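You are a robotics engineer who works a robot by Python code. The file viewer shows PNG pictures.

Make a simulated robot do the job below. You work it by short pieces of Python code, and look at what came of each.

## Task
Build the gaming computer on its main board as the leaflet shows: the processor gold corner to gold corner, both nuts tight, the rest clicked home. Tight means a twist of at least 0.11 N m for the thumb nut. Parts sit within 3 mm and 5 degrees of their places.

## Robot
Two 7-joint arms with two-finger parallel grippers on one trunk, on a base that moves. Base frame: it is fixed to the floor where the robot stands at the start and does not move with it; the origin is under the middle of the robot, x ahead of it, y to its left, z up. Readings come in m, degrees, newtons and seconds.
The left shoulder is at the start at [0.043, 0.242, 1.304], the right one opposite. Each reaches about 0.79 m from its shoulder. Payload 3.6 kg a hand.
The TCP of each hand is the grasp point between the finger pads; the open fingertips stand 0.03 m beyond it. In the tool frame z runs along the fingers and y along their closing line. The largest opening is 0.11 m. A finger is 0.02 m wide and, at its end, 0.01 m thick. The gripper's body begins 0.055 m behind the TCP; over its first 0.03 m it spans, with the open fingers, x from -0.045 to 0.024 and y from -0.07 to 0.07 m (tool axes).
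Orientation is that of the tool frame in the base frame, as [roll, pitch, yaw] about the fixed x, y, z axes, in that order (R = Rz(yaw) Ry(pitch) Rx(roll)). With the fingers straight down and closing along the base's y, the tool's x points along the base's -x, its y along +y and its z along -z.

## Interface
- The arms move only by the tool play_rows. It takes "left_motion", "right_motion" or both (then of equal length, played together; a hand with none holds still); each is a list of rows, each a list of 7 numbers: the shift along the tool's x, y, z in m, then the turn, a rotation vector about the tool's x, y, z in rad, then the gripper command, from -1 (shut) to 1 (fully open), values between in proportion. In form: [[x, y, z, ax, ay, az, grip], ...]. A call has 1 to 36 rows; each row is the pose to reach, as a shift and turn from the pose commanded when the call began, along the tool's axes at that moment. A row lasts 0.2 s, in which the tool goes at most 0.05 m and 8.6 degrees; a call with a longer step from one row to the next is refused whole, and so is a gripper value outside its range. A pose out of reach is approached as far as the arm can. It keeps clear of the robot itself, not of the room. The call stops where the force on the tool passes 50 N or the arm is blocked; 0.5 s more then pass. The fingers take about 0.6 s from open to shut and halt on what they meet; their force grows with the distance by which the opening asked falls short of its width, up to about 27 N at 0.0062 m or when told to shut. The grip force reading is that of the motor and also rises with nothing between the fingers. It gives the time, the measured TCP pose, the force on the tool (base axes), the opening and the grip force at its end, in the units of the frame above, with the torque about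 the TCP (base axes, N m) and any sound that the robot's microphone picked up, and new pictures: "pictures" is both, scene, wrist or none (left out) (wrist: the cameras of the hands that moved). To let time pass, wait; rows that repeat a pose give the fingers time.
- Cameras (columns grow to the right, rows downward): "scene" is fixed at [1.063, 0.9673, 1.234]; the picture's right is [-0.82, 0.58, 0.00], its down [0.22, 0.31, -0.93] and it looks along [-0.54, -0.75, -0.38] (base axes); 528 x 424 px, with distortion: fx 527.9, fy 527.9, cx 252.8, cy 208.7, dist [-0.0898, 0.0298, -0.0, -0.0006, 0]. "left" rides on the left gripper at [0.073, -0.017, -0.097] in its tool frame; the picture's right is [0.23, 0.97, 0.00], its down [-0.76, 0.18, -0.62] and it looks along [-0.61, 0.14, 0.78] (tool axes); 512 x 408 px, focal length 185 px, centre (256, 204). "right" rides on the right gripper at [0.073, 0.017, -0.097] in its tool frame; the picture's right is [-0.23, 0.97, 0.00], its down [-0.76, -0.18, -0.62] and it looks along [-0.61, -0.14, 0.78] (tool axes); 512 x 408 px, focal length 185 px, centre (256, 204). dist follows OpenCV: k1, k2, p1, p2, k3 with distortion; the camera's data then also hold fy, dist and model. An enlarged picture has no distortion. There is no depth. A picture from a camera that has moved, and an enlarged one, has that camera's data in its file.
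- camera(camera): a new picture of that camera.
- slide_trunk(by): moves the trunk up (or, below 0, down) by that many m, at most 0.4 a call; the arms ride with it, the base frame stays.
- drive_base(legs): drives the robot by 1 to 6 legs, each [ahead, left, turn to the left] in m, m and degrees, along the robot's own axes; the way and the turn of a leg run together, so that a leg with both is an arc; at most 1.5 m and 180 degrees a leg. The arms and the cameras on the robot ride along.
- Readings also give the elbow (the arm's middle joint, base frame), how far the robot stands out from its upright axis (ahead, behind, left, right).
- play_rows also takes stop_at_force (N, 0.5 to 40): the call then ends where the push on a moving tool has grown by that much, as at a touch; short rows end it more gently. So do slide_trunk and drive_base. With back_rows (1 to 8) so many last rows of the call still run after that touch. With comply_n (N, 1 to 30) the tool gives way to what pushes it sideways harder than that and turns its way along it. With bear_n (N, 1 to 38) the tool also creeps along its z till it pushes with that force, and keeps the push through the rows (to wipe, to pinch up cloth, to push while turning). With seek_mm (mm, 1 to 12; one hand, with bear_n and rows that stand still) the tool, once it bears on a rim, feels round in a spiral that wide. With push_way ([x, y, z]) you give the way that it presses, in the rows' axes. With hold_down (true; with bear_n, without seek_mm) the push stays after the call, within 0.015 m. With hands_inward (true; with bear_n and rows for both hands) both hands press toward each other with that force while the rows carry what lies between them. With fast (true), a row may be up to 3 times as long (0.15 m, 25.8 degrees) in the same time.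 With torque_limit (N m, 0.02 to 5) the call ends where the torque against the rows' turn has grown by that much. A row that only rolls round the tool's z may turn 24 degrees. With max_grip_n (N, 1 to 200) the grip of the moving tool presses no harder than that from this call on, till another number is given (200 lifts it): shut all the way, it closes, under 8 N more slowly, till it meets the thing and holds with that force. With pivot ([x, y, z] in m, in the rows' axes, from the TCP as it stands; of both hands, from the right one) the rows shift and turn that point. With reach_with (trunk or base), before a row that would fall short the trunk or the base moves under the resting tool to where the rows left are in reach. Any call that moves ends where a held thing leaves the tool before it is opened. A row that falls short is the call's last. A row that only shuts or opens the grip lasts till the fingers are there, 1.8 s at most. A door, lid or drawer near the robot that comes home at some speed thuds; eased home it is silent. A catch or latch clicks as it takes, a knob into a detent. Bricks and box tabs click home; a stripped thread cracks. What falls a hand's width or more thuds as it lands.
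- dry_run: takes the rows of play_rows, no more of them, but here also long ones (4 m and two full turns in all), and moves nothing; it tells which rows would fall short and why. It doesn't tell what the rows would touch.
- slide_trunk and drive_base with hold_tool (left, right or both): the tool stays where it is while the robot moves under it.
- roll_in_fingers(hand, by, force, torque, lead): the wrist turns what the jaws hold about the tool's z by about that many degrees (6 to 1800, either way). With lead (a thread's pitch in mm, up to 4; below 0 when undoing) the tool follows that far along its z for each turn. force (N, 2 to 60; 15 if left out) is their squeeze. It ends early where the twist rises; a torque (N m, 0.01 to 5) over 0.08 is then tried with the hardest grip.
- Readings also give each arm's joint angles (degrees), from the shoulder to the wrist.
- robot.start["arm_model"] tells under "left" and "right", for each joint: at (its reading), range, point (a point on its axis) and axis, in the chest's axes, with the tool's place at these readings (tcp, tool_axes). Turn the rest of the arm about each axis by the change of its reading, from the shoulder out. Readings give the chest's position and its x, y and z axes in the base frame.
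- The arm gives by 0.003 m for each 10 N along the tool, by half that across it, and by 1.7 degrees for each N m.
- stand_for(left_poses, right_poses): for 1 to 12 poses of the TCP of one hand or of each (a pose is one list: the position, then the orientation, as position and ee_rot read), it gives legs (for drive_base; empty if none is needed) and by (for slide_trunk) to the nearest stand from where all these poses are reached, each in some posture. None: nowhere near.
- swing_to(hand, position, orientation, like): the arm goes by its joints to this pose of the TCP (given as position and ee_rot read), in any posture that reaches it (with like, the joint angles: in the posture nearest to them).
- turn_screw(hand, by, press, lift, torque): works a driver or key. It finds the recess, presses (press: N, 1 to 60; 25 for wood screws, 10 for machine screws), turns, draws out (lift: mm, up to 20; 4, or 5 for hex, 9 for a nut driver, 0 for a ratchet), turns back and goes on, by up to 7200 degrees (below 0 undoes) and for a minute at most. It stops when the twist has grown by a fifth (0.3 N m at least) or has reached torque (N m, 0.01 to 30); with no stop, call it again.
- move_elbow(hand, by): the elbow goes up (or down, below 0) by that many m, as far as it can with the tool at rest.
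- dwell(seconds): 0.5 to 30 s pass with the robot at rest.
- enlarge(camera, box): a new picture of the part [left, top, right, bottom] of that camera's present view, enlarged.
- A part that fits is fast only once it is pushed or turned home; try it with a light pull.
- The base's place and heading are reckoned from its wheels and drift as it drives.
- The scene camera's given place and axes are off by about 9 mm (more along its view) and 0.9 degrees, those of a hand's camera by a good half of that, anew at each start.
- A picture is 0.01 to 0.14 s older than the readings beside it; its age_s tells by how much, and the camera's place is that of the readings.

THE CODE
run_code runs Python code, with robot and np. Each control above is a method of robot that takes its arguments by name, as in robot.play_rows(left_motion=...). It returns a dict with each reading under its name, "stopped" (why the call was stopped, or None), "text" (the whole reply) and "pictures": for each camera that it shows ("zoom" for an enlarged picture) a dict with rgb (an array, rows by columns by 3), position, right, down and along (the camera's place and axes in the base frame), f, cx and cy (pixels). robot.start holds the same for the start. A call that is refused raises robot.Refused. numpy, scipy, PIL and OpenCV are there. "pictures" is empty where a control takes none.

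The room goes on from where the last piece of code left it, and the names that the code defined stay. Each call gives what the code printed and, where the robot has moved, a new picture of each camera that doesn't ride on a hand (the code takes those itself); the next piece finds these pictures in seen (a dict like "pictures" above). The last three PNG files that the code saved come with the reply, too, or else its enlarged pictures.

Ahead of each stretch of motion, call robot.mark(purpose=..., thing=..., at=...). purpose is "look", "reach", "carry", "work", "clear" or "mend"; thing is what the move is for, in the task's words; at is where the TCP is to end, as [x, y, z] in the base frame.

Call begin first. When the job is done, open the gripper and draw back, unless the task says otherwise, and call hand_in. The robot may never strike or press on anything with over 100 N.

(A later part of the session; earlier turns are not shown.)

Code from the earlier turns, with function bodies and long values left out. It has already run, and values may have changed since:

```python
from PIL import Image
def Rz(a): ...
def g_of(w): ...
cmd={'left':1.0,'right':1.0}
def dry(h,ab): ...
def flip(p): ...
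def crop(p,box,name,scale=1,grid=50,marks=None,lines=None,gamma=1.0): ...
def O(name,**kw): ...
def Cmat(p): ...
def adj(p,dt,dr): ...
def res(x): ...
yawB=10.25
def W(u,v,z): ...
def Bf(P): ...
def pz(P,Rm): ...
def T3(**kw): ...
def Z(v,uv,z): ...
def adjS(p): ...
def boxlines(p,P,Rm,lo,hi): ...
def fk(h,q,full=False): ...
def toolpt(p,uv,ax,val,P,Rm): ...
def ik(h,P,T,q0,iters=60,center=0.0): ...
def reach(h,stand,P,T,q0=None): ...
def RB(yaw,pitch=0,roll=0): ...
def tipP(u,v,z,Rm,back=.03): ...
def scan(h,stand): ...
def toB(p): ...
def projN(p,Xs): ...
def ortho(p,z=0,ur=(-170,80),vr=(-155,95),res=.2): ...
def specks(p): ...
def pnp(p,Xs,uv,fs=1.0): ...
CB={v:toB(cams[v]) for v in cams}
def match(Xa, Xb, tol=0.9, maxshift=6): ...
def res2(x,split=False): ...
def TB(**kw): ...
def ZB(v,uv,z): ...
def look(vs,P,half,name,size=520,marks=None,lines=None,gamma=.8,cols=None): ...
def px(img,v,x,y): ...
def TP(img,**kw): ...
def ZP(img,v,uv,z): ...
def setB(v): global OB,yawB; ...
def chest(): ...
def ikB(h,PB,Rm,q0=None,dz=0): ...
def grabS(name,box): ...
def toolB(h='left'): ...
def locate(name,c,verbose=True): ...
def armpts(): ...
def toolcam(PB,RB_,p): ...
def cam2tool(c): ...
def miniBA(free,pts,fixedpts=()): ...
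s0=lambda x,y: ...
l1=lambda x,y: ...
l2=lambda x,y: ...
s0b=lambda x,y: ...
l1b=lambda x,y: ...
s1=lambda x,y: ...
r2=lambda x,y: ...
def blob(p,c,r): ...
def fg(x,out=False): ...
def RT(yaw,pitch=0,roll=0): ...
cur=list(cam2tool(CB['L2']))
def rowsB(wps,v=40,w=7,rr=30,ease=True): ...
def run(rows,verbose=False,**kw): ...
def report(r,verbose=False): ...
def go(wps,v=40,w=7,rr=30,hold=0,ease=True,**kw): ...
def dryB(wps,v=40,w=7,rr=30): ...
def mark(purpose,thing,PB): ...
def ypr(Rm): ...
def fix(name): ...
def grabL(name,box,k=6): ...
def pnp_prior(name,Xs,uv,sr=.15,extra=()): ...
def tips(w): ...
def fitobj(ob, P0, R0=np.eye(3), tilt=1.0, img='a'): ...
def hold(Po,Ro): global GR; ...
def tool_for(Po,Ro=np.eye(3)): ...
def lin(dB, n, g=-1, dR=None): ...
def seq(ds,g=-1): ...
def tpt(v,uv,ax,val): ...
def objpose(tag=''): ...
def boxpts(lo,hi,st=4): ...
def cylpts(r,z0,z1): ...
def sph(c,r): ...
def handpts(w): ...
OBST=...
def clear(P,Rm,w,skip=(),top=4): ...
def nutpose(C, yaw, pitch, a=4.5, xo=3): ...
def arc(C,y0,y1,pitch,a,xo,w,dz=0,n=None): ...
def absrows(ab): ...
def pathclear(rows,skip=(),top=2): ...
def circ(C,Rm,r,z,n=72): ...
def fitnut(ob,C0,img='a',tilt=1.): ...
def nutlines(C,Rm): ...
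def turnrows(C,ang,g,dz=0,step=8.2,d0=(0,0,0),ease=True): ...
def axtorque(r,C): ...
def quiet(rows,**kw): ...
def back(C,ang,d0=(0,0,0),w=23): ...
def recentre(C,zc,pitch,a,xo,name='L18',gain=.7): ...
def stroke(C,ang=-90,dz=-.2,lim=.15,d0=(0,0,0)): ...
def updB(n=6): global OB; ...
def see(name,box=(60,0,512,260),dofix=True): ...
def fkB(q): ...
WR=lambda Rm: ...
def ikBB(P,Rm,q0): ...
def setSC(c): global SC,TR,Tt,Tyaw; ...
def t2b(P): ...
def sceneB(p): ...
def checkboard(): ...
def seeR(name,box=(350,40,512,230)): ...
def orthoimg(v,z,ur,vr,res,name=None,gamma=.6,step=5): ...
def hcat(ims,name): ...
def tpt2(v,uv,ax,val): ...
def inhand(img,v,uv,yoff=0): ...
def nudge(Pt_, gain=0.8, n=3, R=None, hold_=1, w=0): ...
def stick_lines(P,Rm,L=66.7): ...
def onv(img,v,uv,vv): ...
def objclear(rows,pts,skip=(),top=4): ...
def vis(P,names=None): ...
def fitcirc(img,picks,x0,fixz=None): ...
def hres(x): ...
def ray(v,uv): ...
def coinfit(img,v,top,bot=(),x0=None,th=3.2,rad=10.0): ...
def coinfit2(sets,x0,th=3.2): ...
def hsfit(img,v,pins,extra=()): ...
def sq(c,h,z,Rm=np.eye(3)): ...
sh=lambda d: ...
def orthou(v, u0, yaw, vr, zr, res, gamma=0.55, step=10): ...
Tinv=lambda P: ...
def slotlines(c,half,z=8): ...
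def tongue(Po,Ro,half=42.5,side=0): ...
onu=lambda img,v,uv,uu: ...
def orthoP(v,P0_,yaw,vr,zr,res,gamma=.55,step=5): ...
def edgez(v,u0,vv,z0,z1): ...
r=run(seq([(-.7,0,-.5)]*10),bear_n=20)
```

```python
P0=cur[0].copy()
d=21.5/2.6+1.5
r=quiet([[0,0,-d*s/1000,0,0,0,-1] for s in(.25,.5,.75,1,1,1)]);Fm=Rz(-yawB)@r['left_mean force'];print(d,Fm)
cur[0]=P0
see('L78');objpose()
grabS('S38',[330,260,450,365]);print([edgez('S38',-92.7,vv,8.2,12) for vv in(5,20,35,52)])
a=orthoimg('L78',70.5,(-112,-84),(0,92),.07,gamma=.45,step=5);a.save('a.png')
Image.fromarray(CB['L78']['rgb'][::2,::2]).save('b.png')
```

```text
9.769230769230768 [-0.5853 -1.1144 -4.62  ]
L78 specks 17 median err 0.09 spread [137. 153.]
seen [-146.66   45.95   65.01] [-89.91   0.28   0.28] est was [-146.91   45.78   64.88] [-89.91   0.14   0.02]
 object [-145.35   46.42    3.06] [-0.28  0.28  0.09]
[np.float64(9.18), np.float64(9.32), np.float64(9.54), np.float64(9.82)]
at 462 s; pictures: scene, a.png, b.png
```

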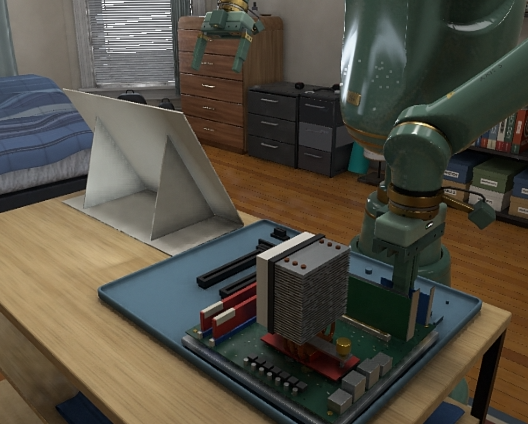

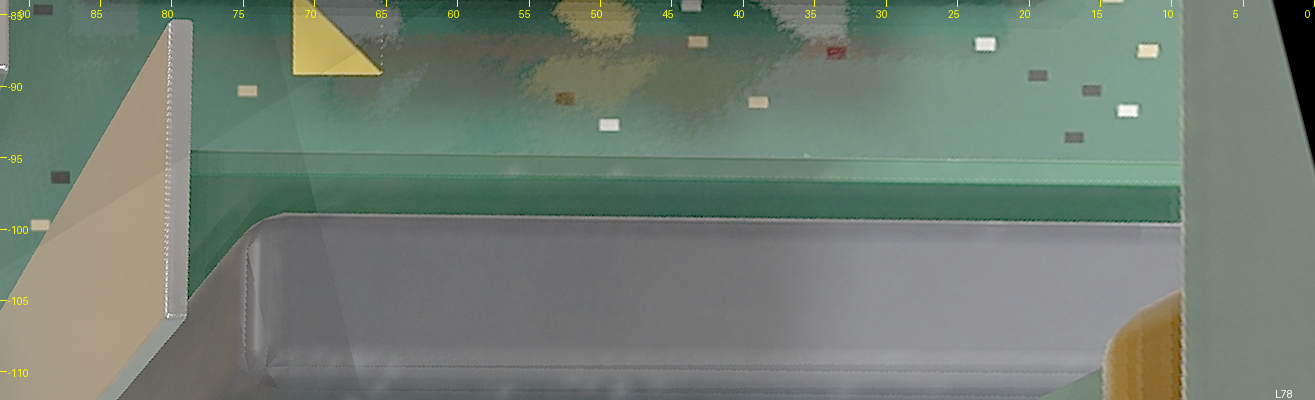

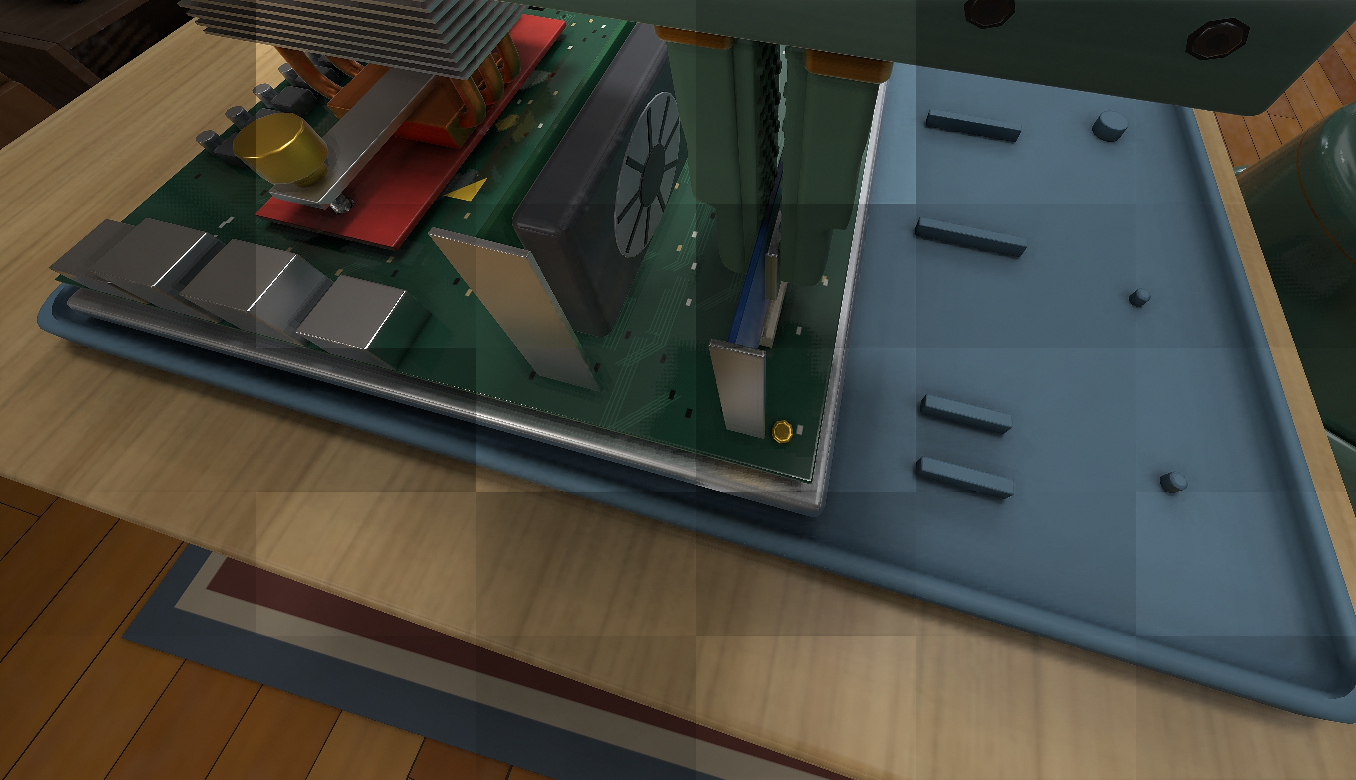

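```python
seeR('R27')
look(['R12','R13','R14','R15','R16','R17','R18','R27'],(-63,-103,35),7,'a.png',size=460,gamma=.6,marks=[(-64.6,-105.1,37)],cols=4)
grabS('S39',[180,270,290,360]);look(['S24','S32','S39'],(62,-104,24),20,'b.png',size=620,gamma=.5)
```

```text
R27 specks 21 median err 0.08 spread [116. 174.]
R12 origin [535, 534] scale 15.333
R13 origin [536, 534] scale 15.333
R14 origin [536, 534] scale 15.333
R15 origin [536, 533] scale 15.333
R16 origin [536, 534] scale 15.333
R17 origin [538, 353] scale 15.333
R18 origin [536, 354] scale 15.333
R27 origin [536, 534] scale 15.333
S24 origin [129, 242] scale 3.370
S32 origin [129, 242] scale 3.370
S39 origin [129, 242] scale 3.370
at 462 s; pictures: a.png, b.png
```

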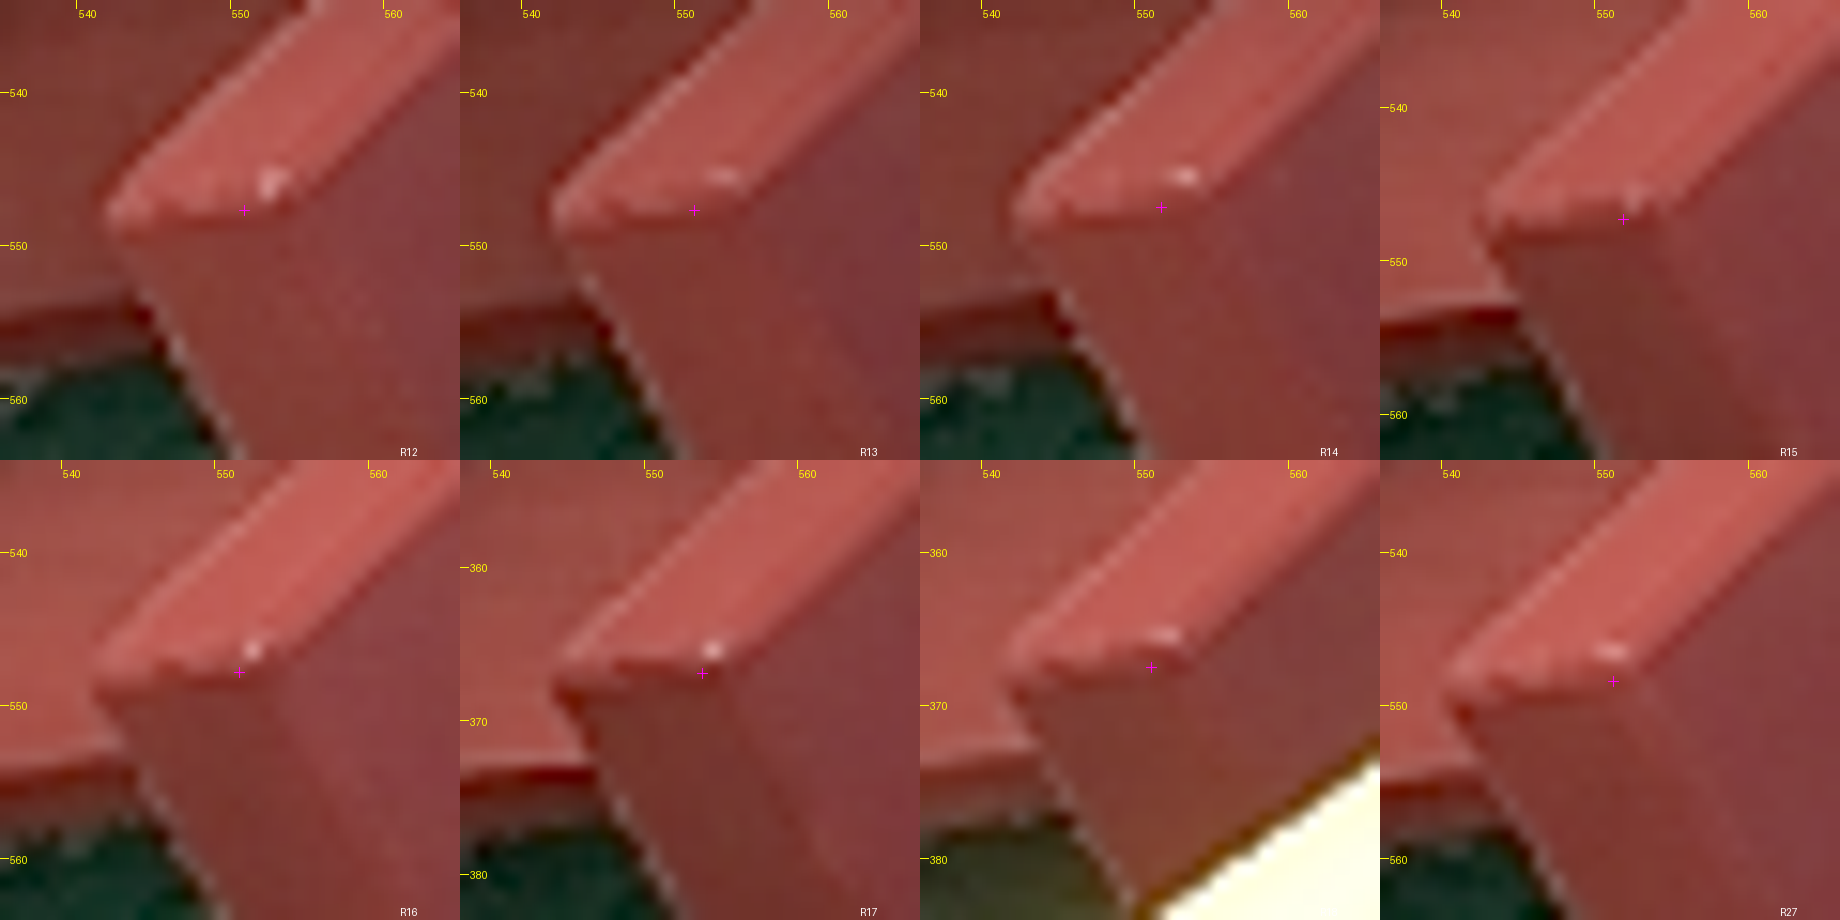

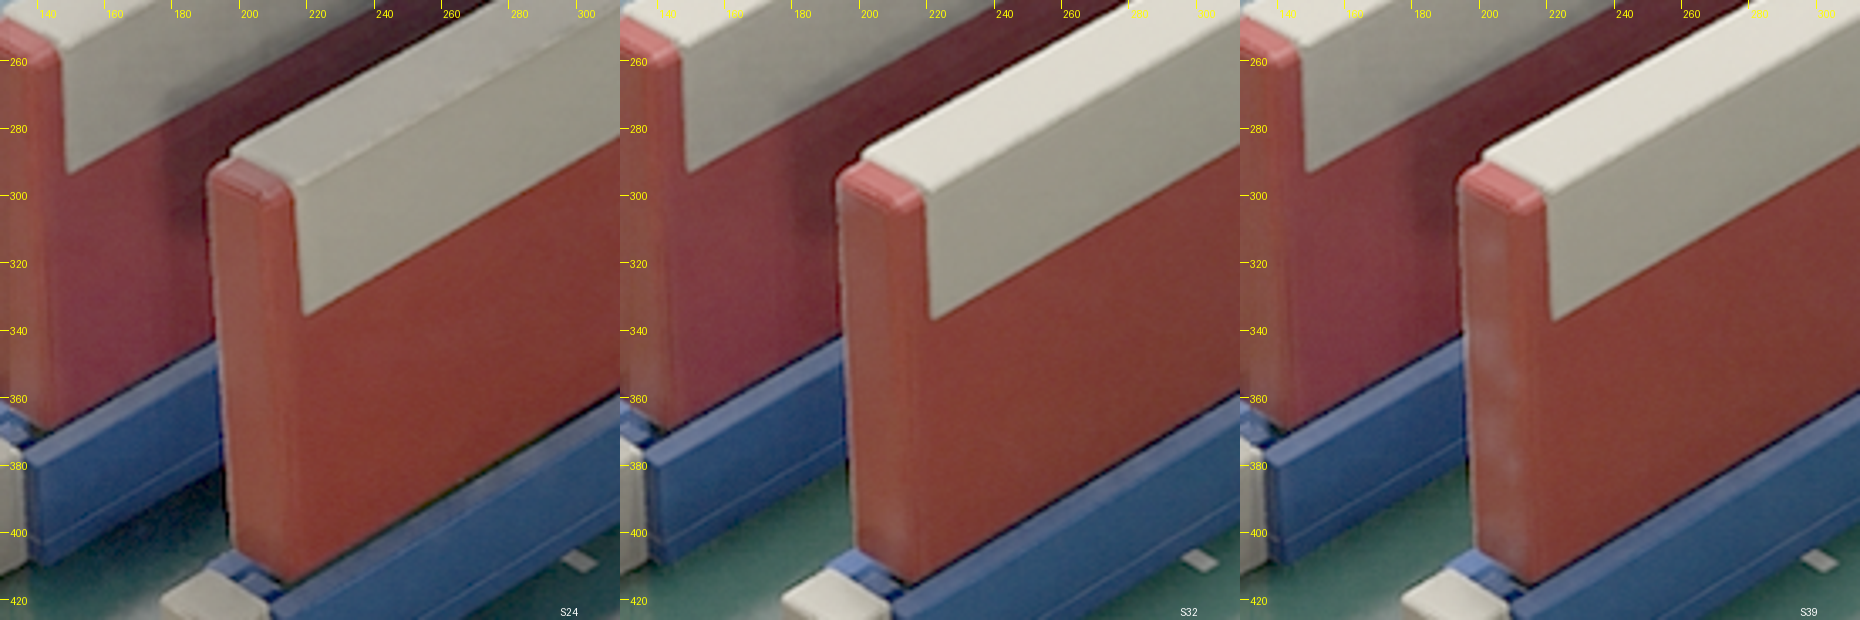

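```python
look(['R18','R19','R21','R22'],(-63,-103,35),7,'a.png',size=460,gamma=.6,marks=[(-64.6,-105.1,37)],cols=4)
look(['L60','L61','L62','L63'],(-63,-103,35),7,'b.png',size=460,gamma=.6,marks=[(-64.6,-105.1,37),(-64.6,-99.1,37)],cols=4)
```

```text
R18 origin [536, 354] scale 15.333
R19 origin [536, 534] scale 15.333
R21 origin [536, 354] scale 15.333
R22 origin [535, 355] scale 15.333
L60 origin [857, 306] scale 3.898
L61 origin [846, 305] scale 3.866
L62 origin [843, 300] scale 3.833
L63 origin [843, 300] scale 3.833
at 462 s; pictures: a.png, b.png
```

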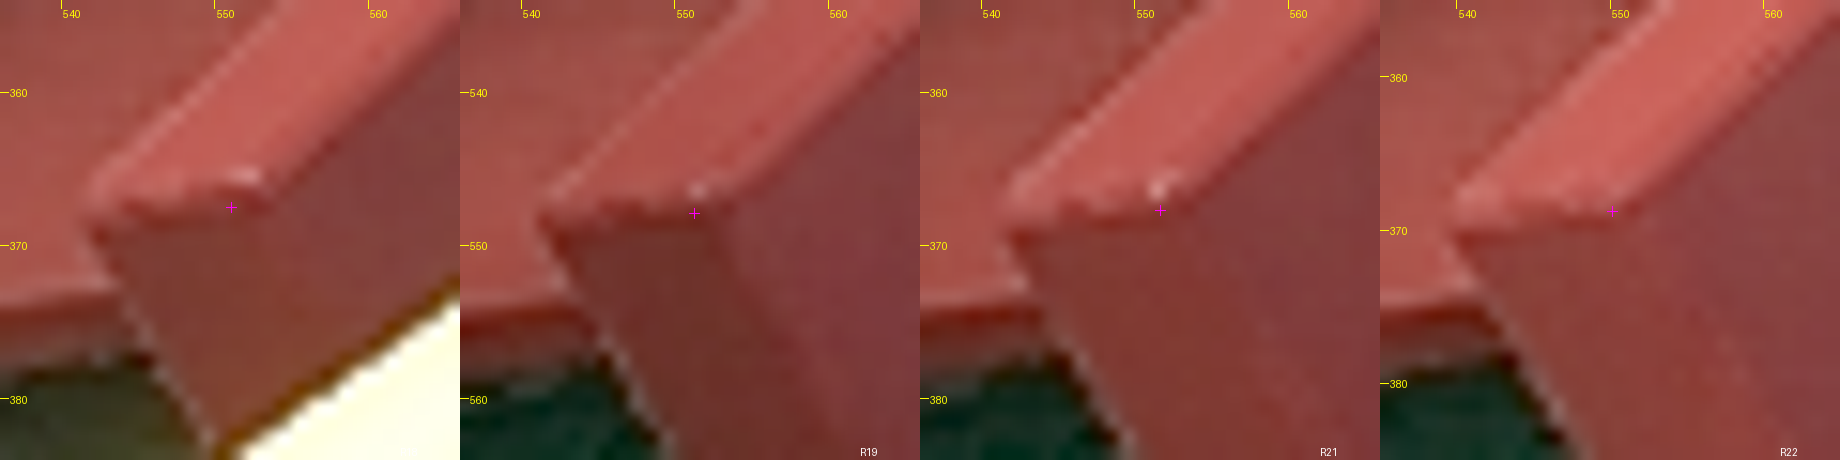

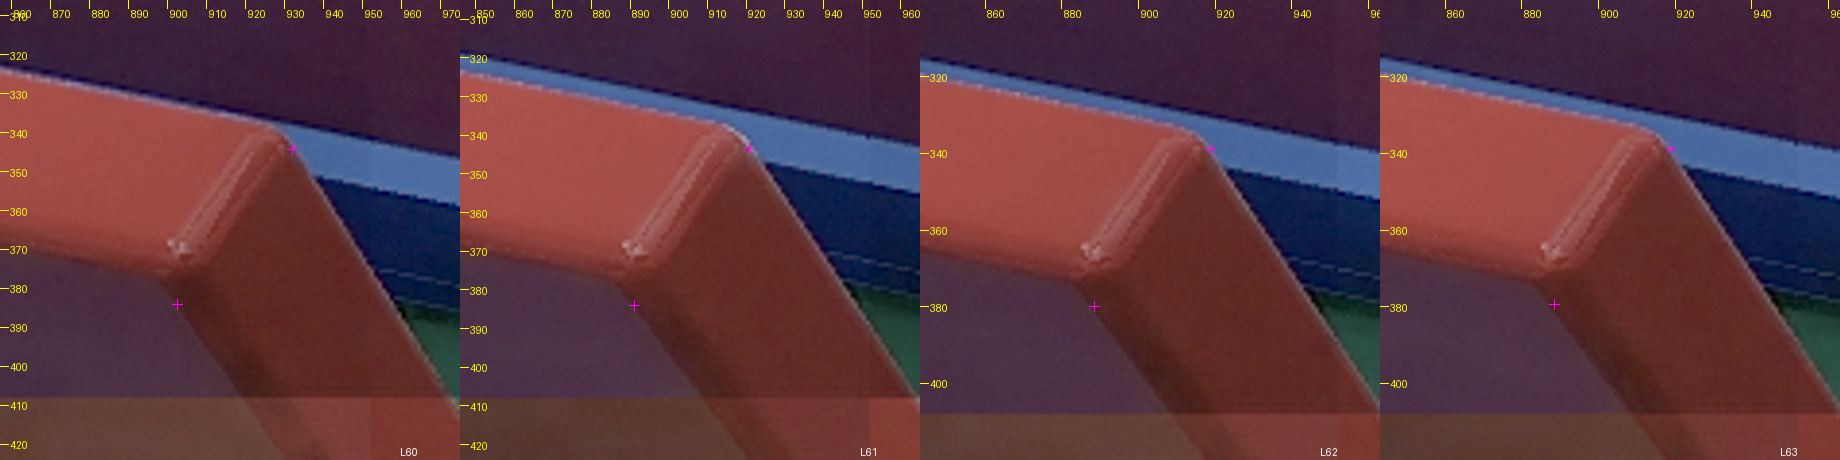

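```python
cur[0]=cur[0]+[-Fm[0]/3.5,-Fm[1]/3.5,-Fm[2]/2.6]
OBST.pop('wifiT');OBST.pop('wifiB');OBST['wifi']=((-149.5,12,8),(-144.3,86,57));OBST['wifiBr']=((-154.5,85,8),(-143.5,87,69))
P0=cur[0].copy();R0_=cur[1].copy();Pend=np.array([-185,30,215.])
cmd['left']=g_of(.018)
wps=[(P0+[0,0,45],R0_,18,16),(Pend,RT(-90,0,0),110)]
rows=rowsB(wps,v=30,rr=20);HELD=0
pathclear(rows,top=3);d=robot.dry_run(left_motion=rows)['text'];print(len(rows),d)
if 'every row' in d:
    mark('clear','blue card',Pend)
    r=quiet(absrows([(P0,R0_,18)]))
    r=go(wps,v=30,rr=20,hold=1);see('L79',box=(0,0,512,300))
    Image.fromarray(CB['L79']['rgb'][::2,::2]).save('a.png')
    grabS('S40',[90,200,490,424]);Image.fromarray(CB['S40']['rgb']).resize((1800,1008),Image.LANCZOS).save('b.png')
    seeR('R28',box=(335,40,512,230));Image.fromarray(CB['R28']['rgb']).save('c.png')
```

```text
clearance [(6.1, 'tips', 'wifi', 0), (6.1, 'tips', 'wifi', 1), (13.3, 'tips', 'wifi', 2), (23.8, 'tips', 'gpu', 3), (41.5, 'tips', 'gpu', 4)]
9 every row is in reach
t 465.4 stopped: None | read [-188.2   28.4  214. ] est [-185.   30.  215.] F [-0.4 -0.2  0.2] T [-0.   -0.01  0.01] w 0.1098 gf 0.1 q [48.2, 100.9, -71.8, 134.6, 97.8, -77.7, 1.0] elbow [-310.  258.  526.]
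L79 specks 46 median err 0.08 spread [213. 226.]
seen [-186.7    29.84  215.  ] [-89.91  -0.17  -0.41] est was [-185.   30.  215.] [-90.  -0.   0.]
R28 specks 21 median err 0.06 spread [116. 174.]
at 465 s; pictures: scene, a.png, b.png, c.png
```

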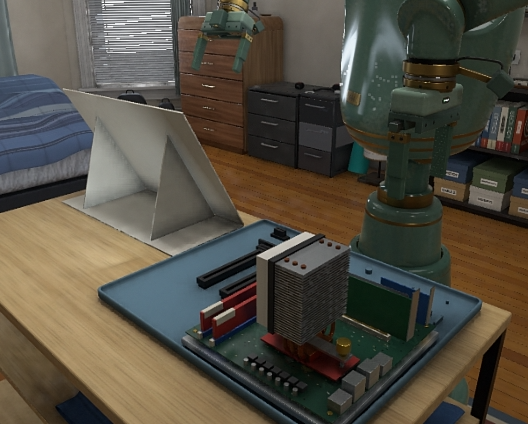

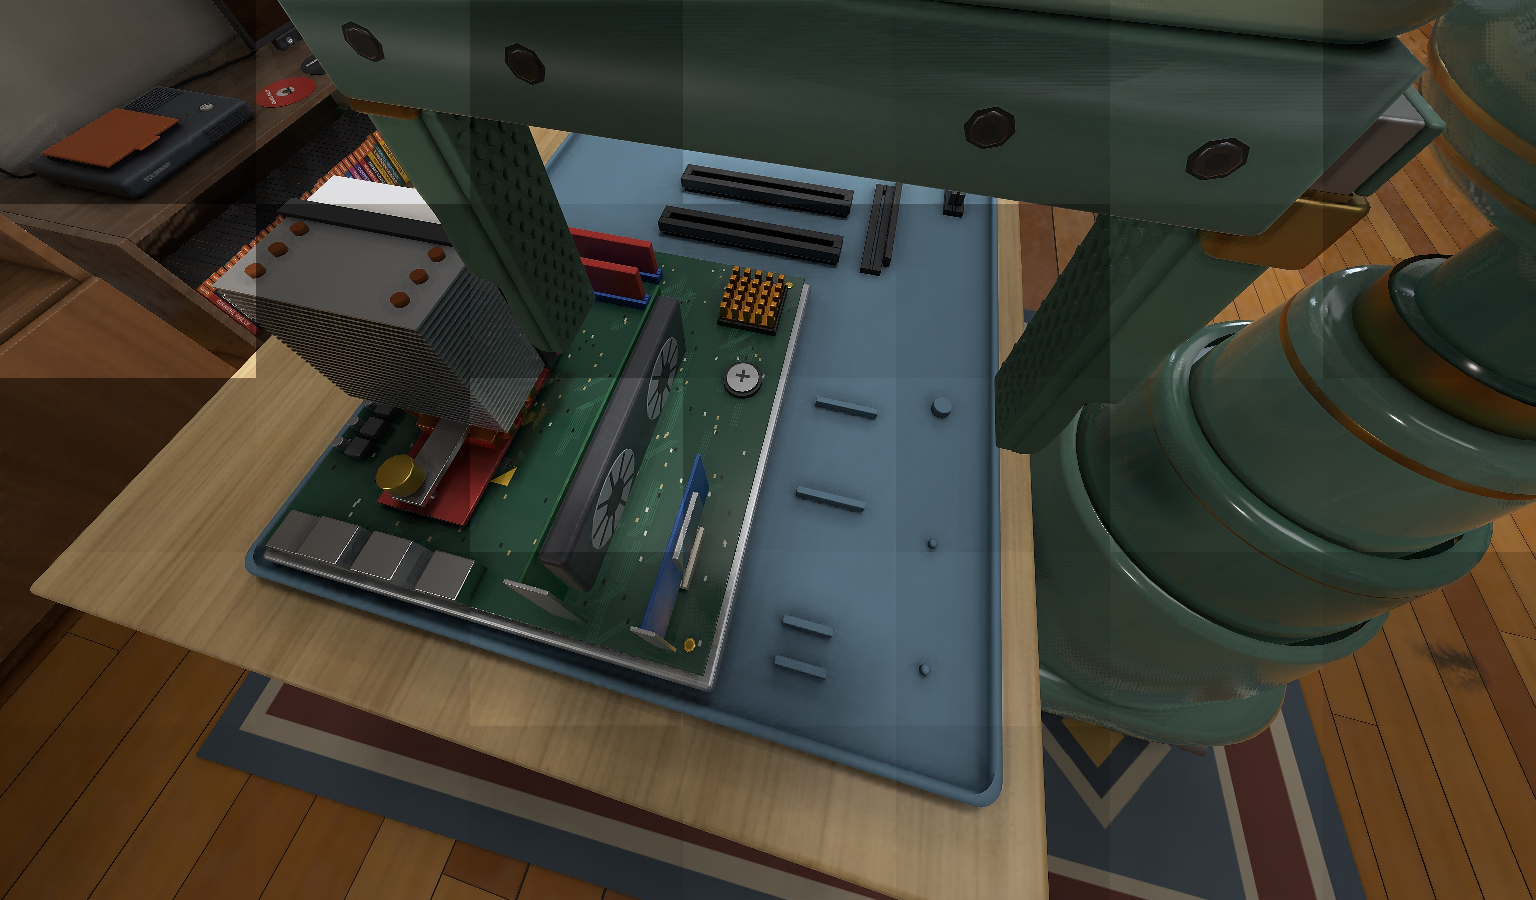

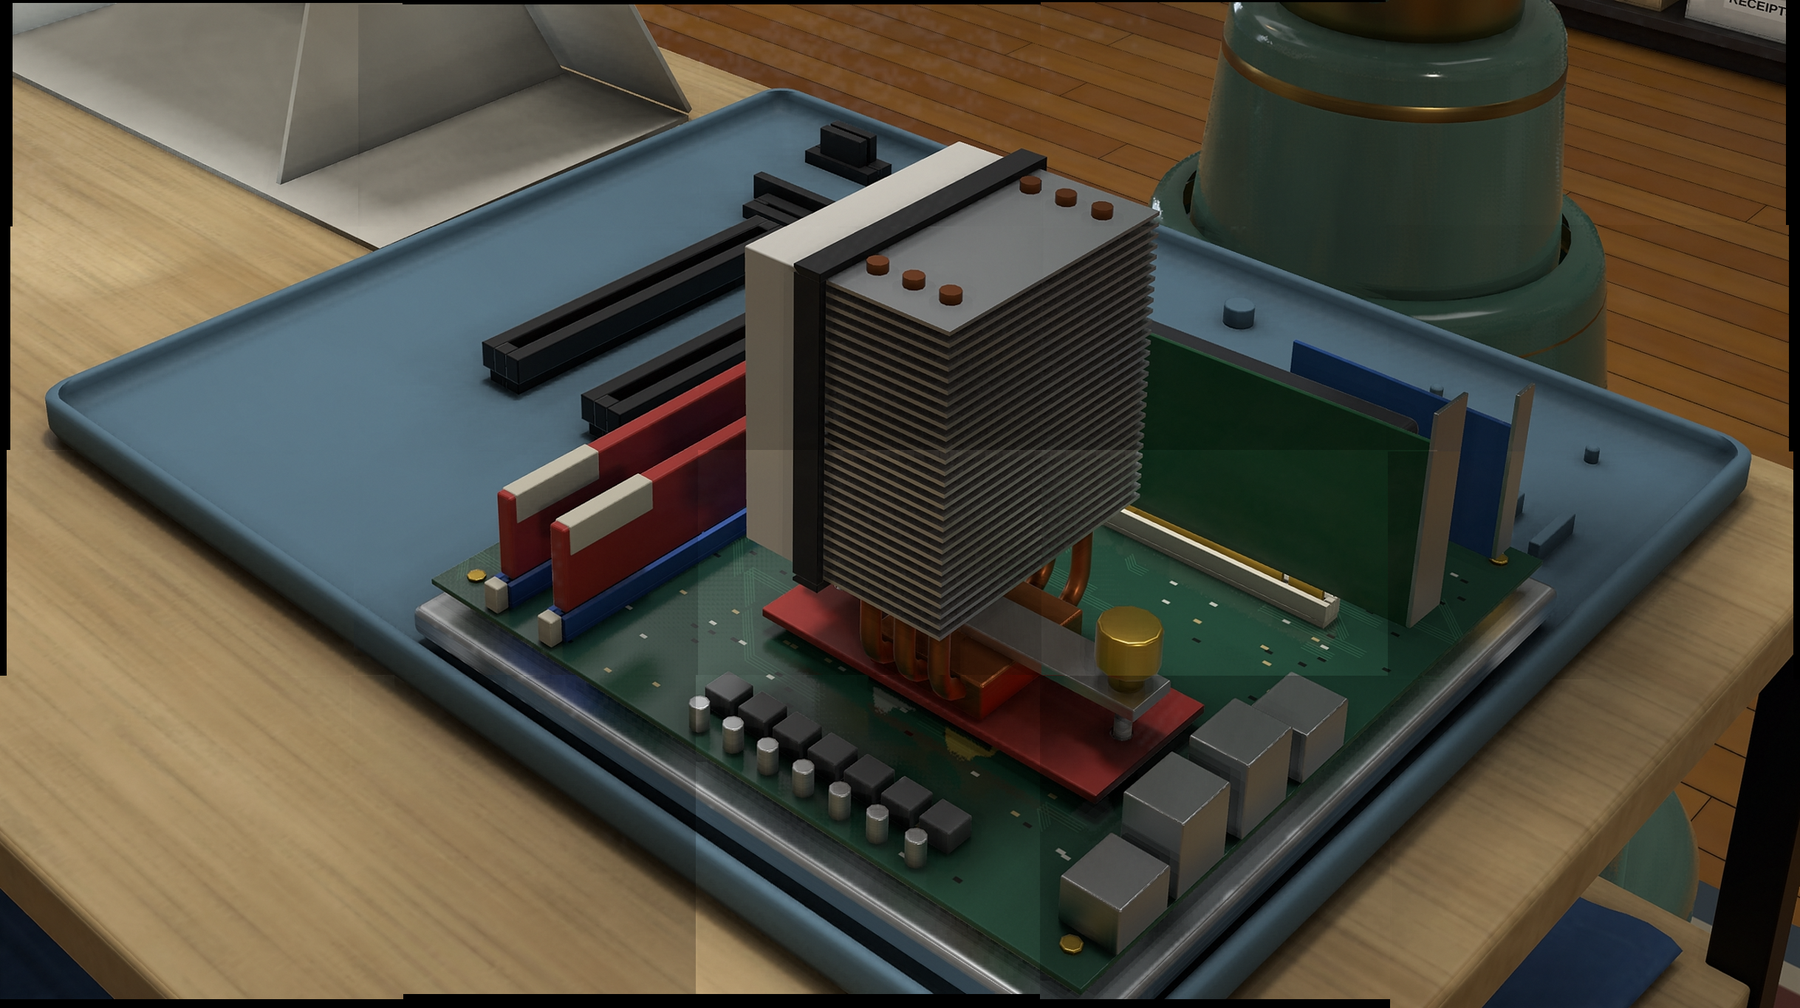

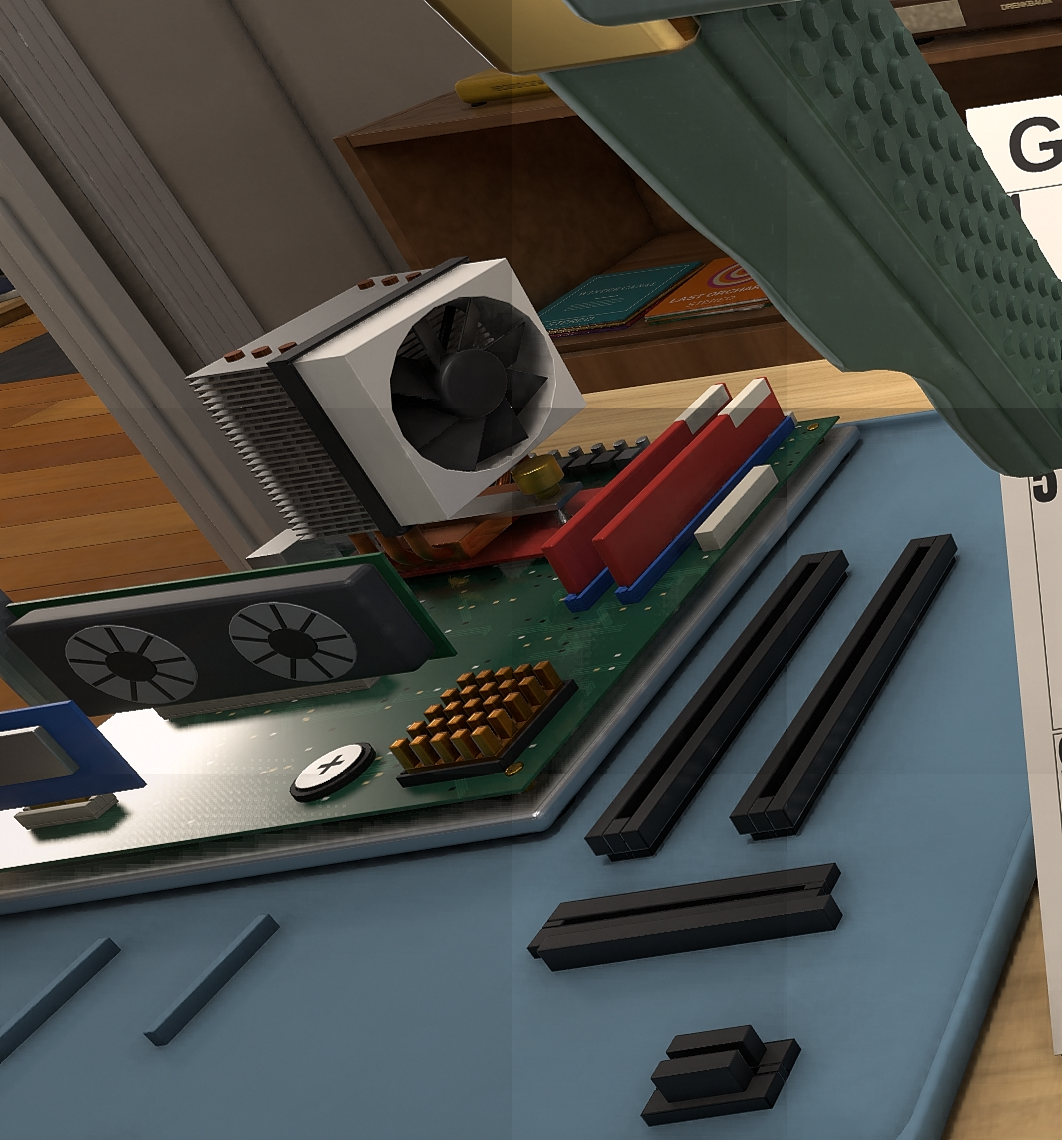

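Request:
hand_in()

```text
Handed in.
```

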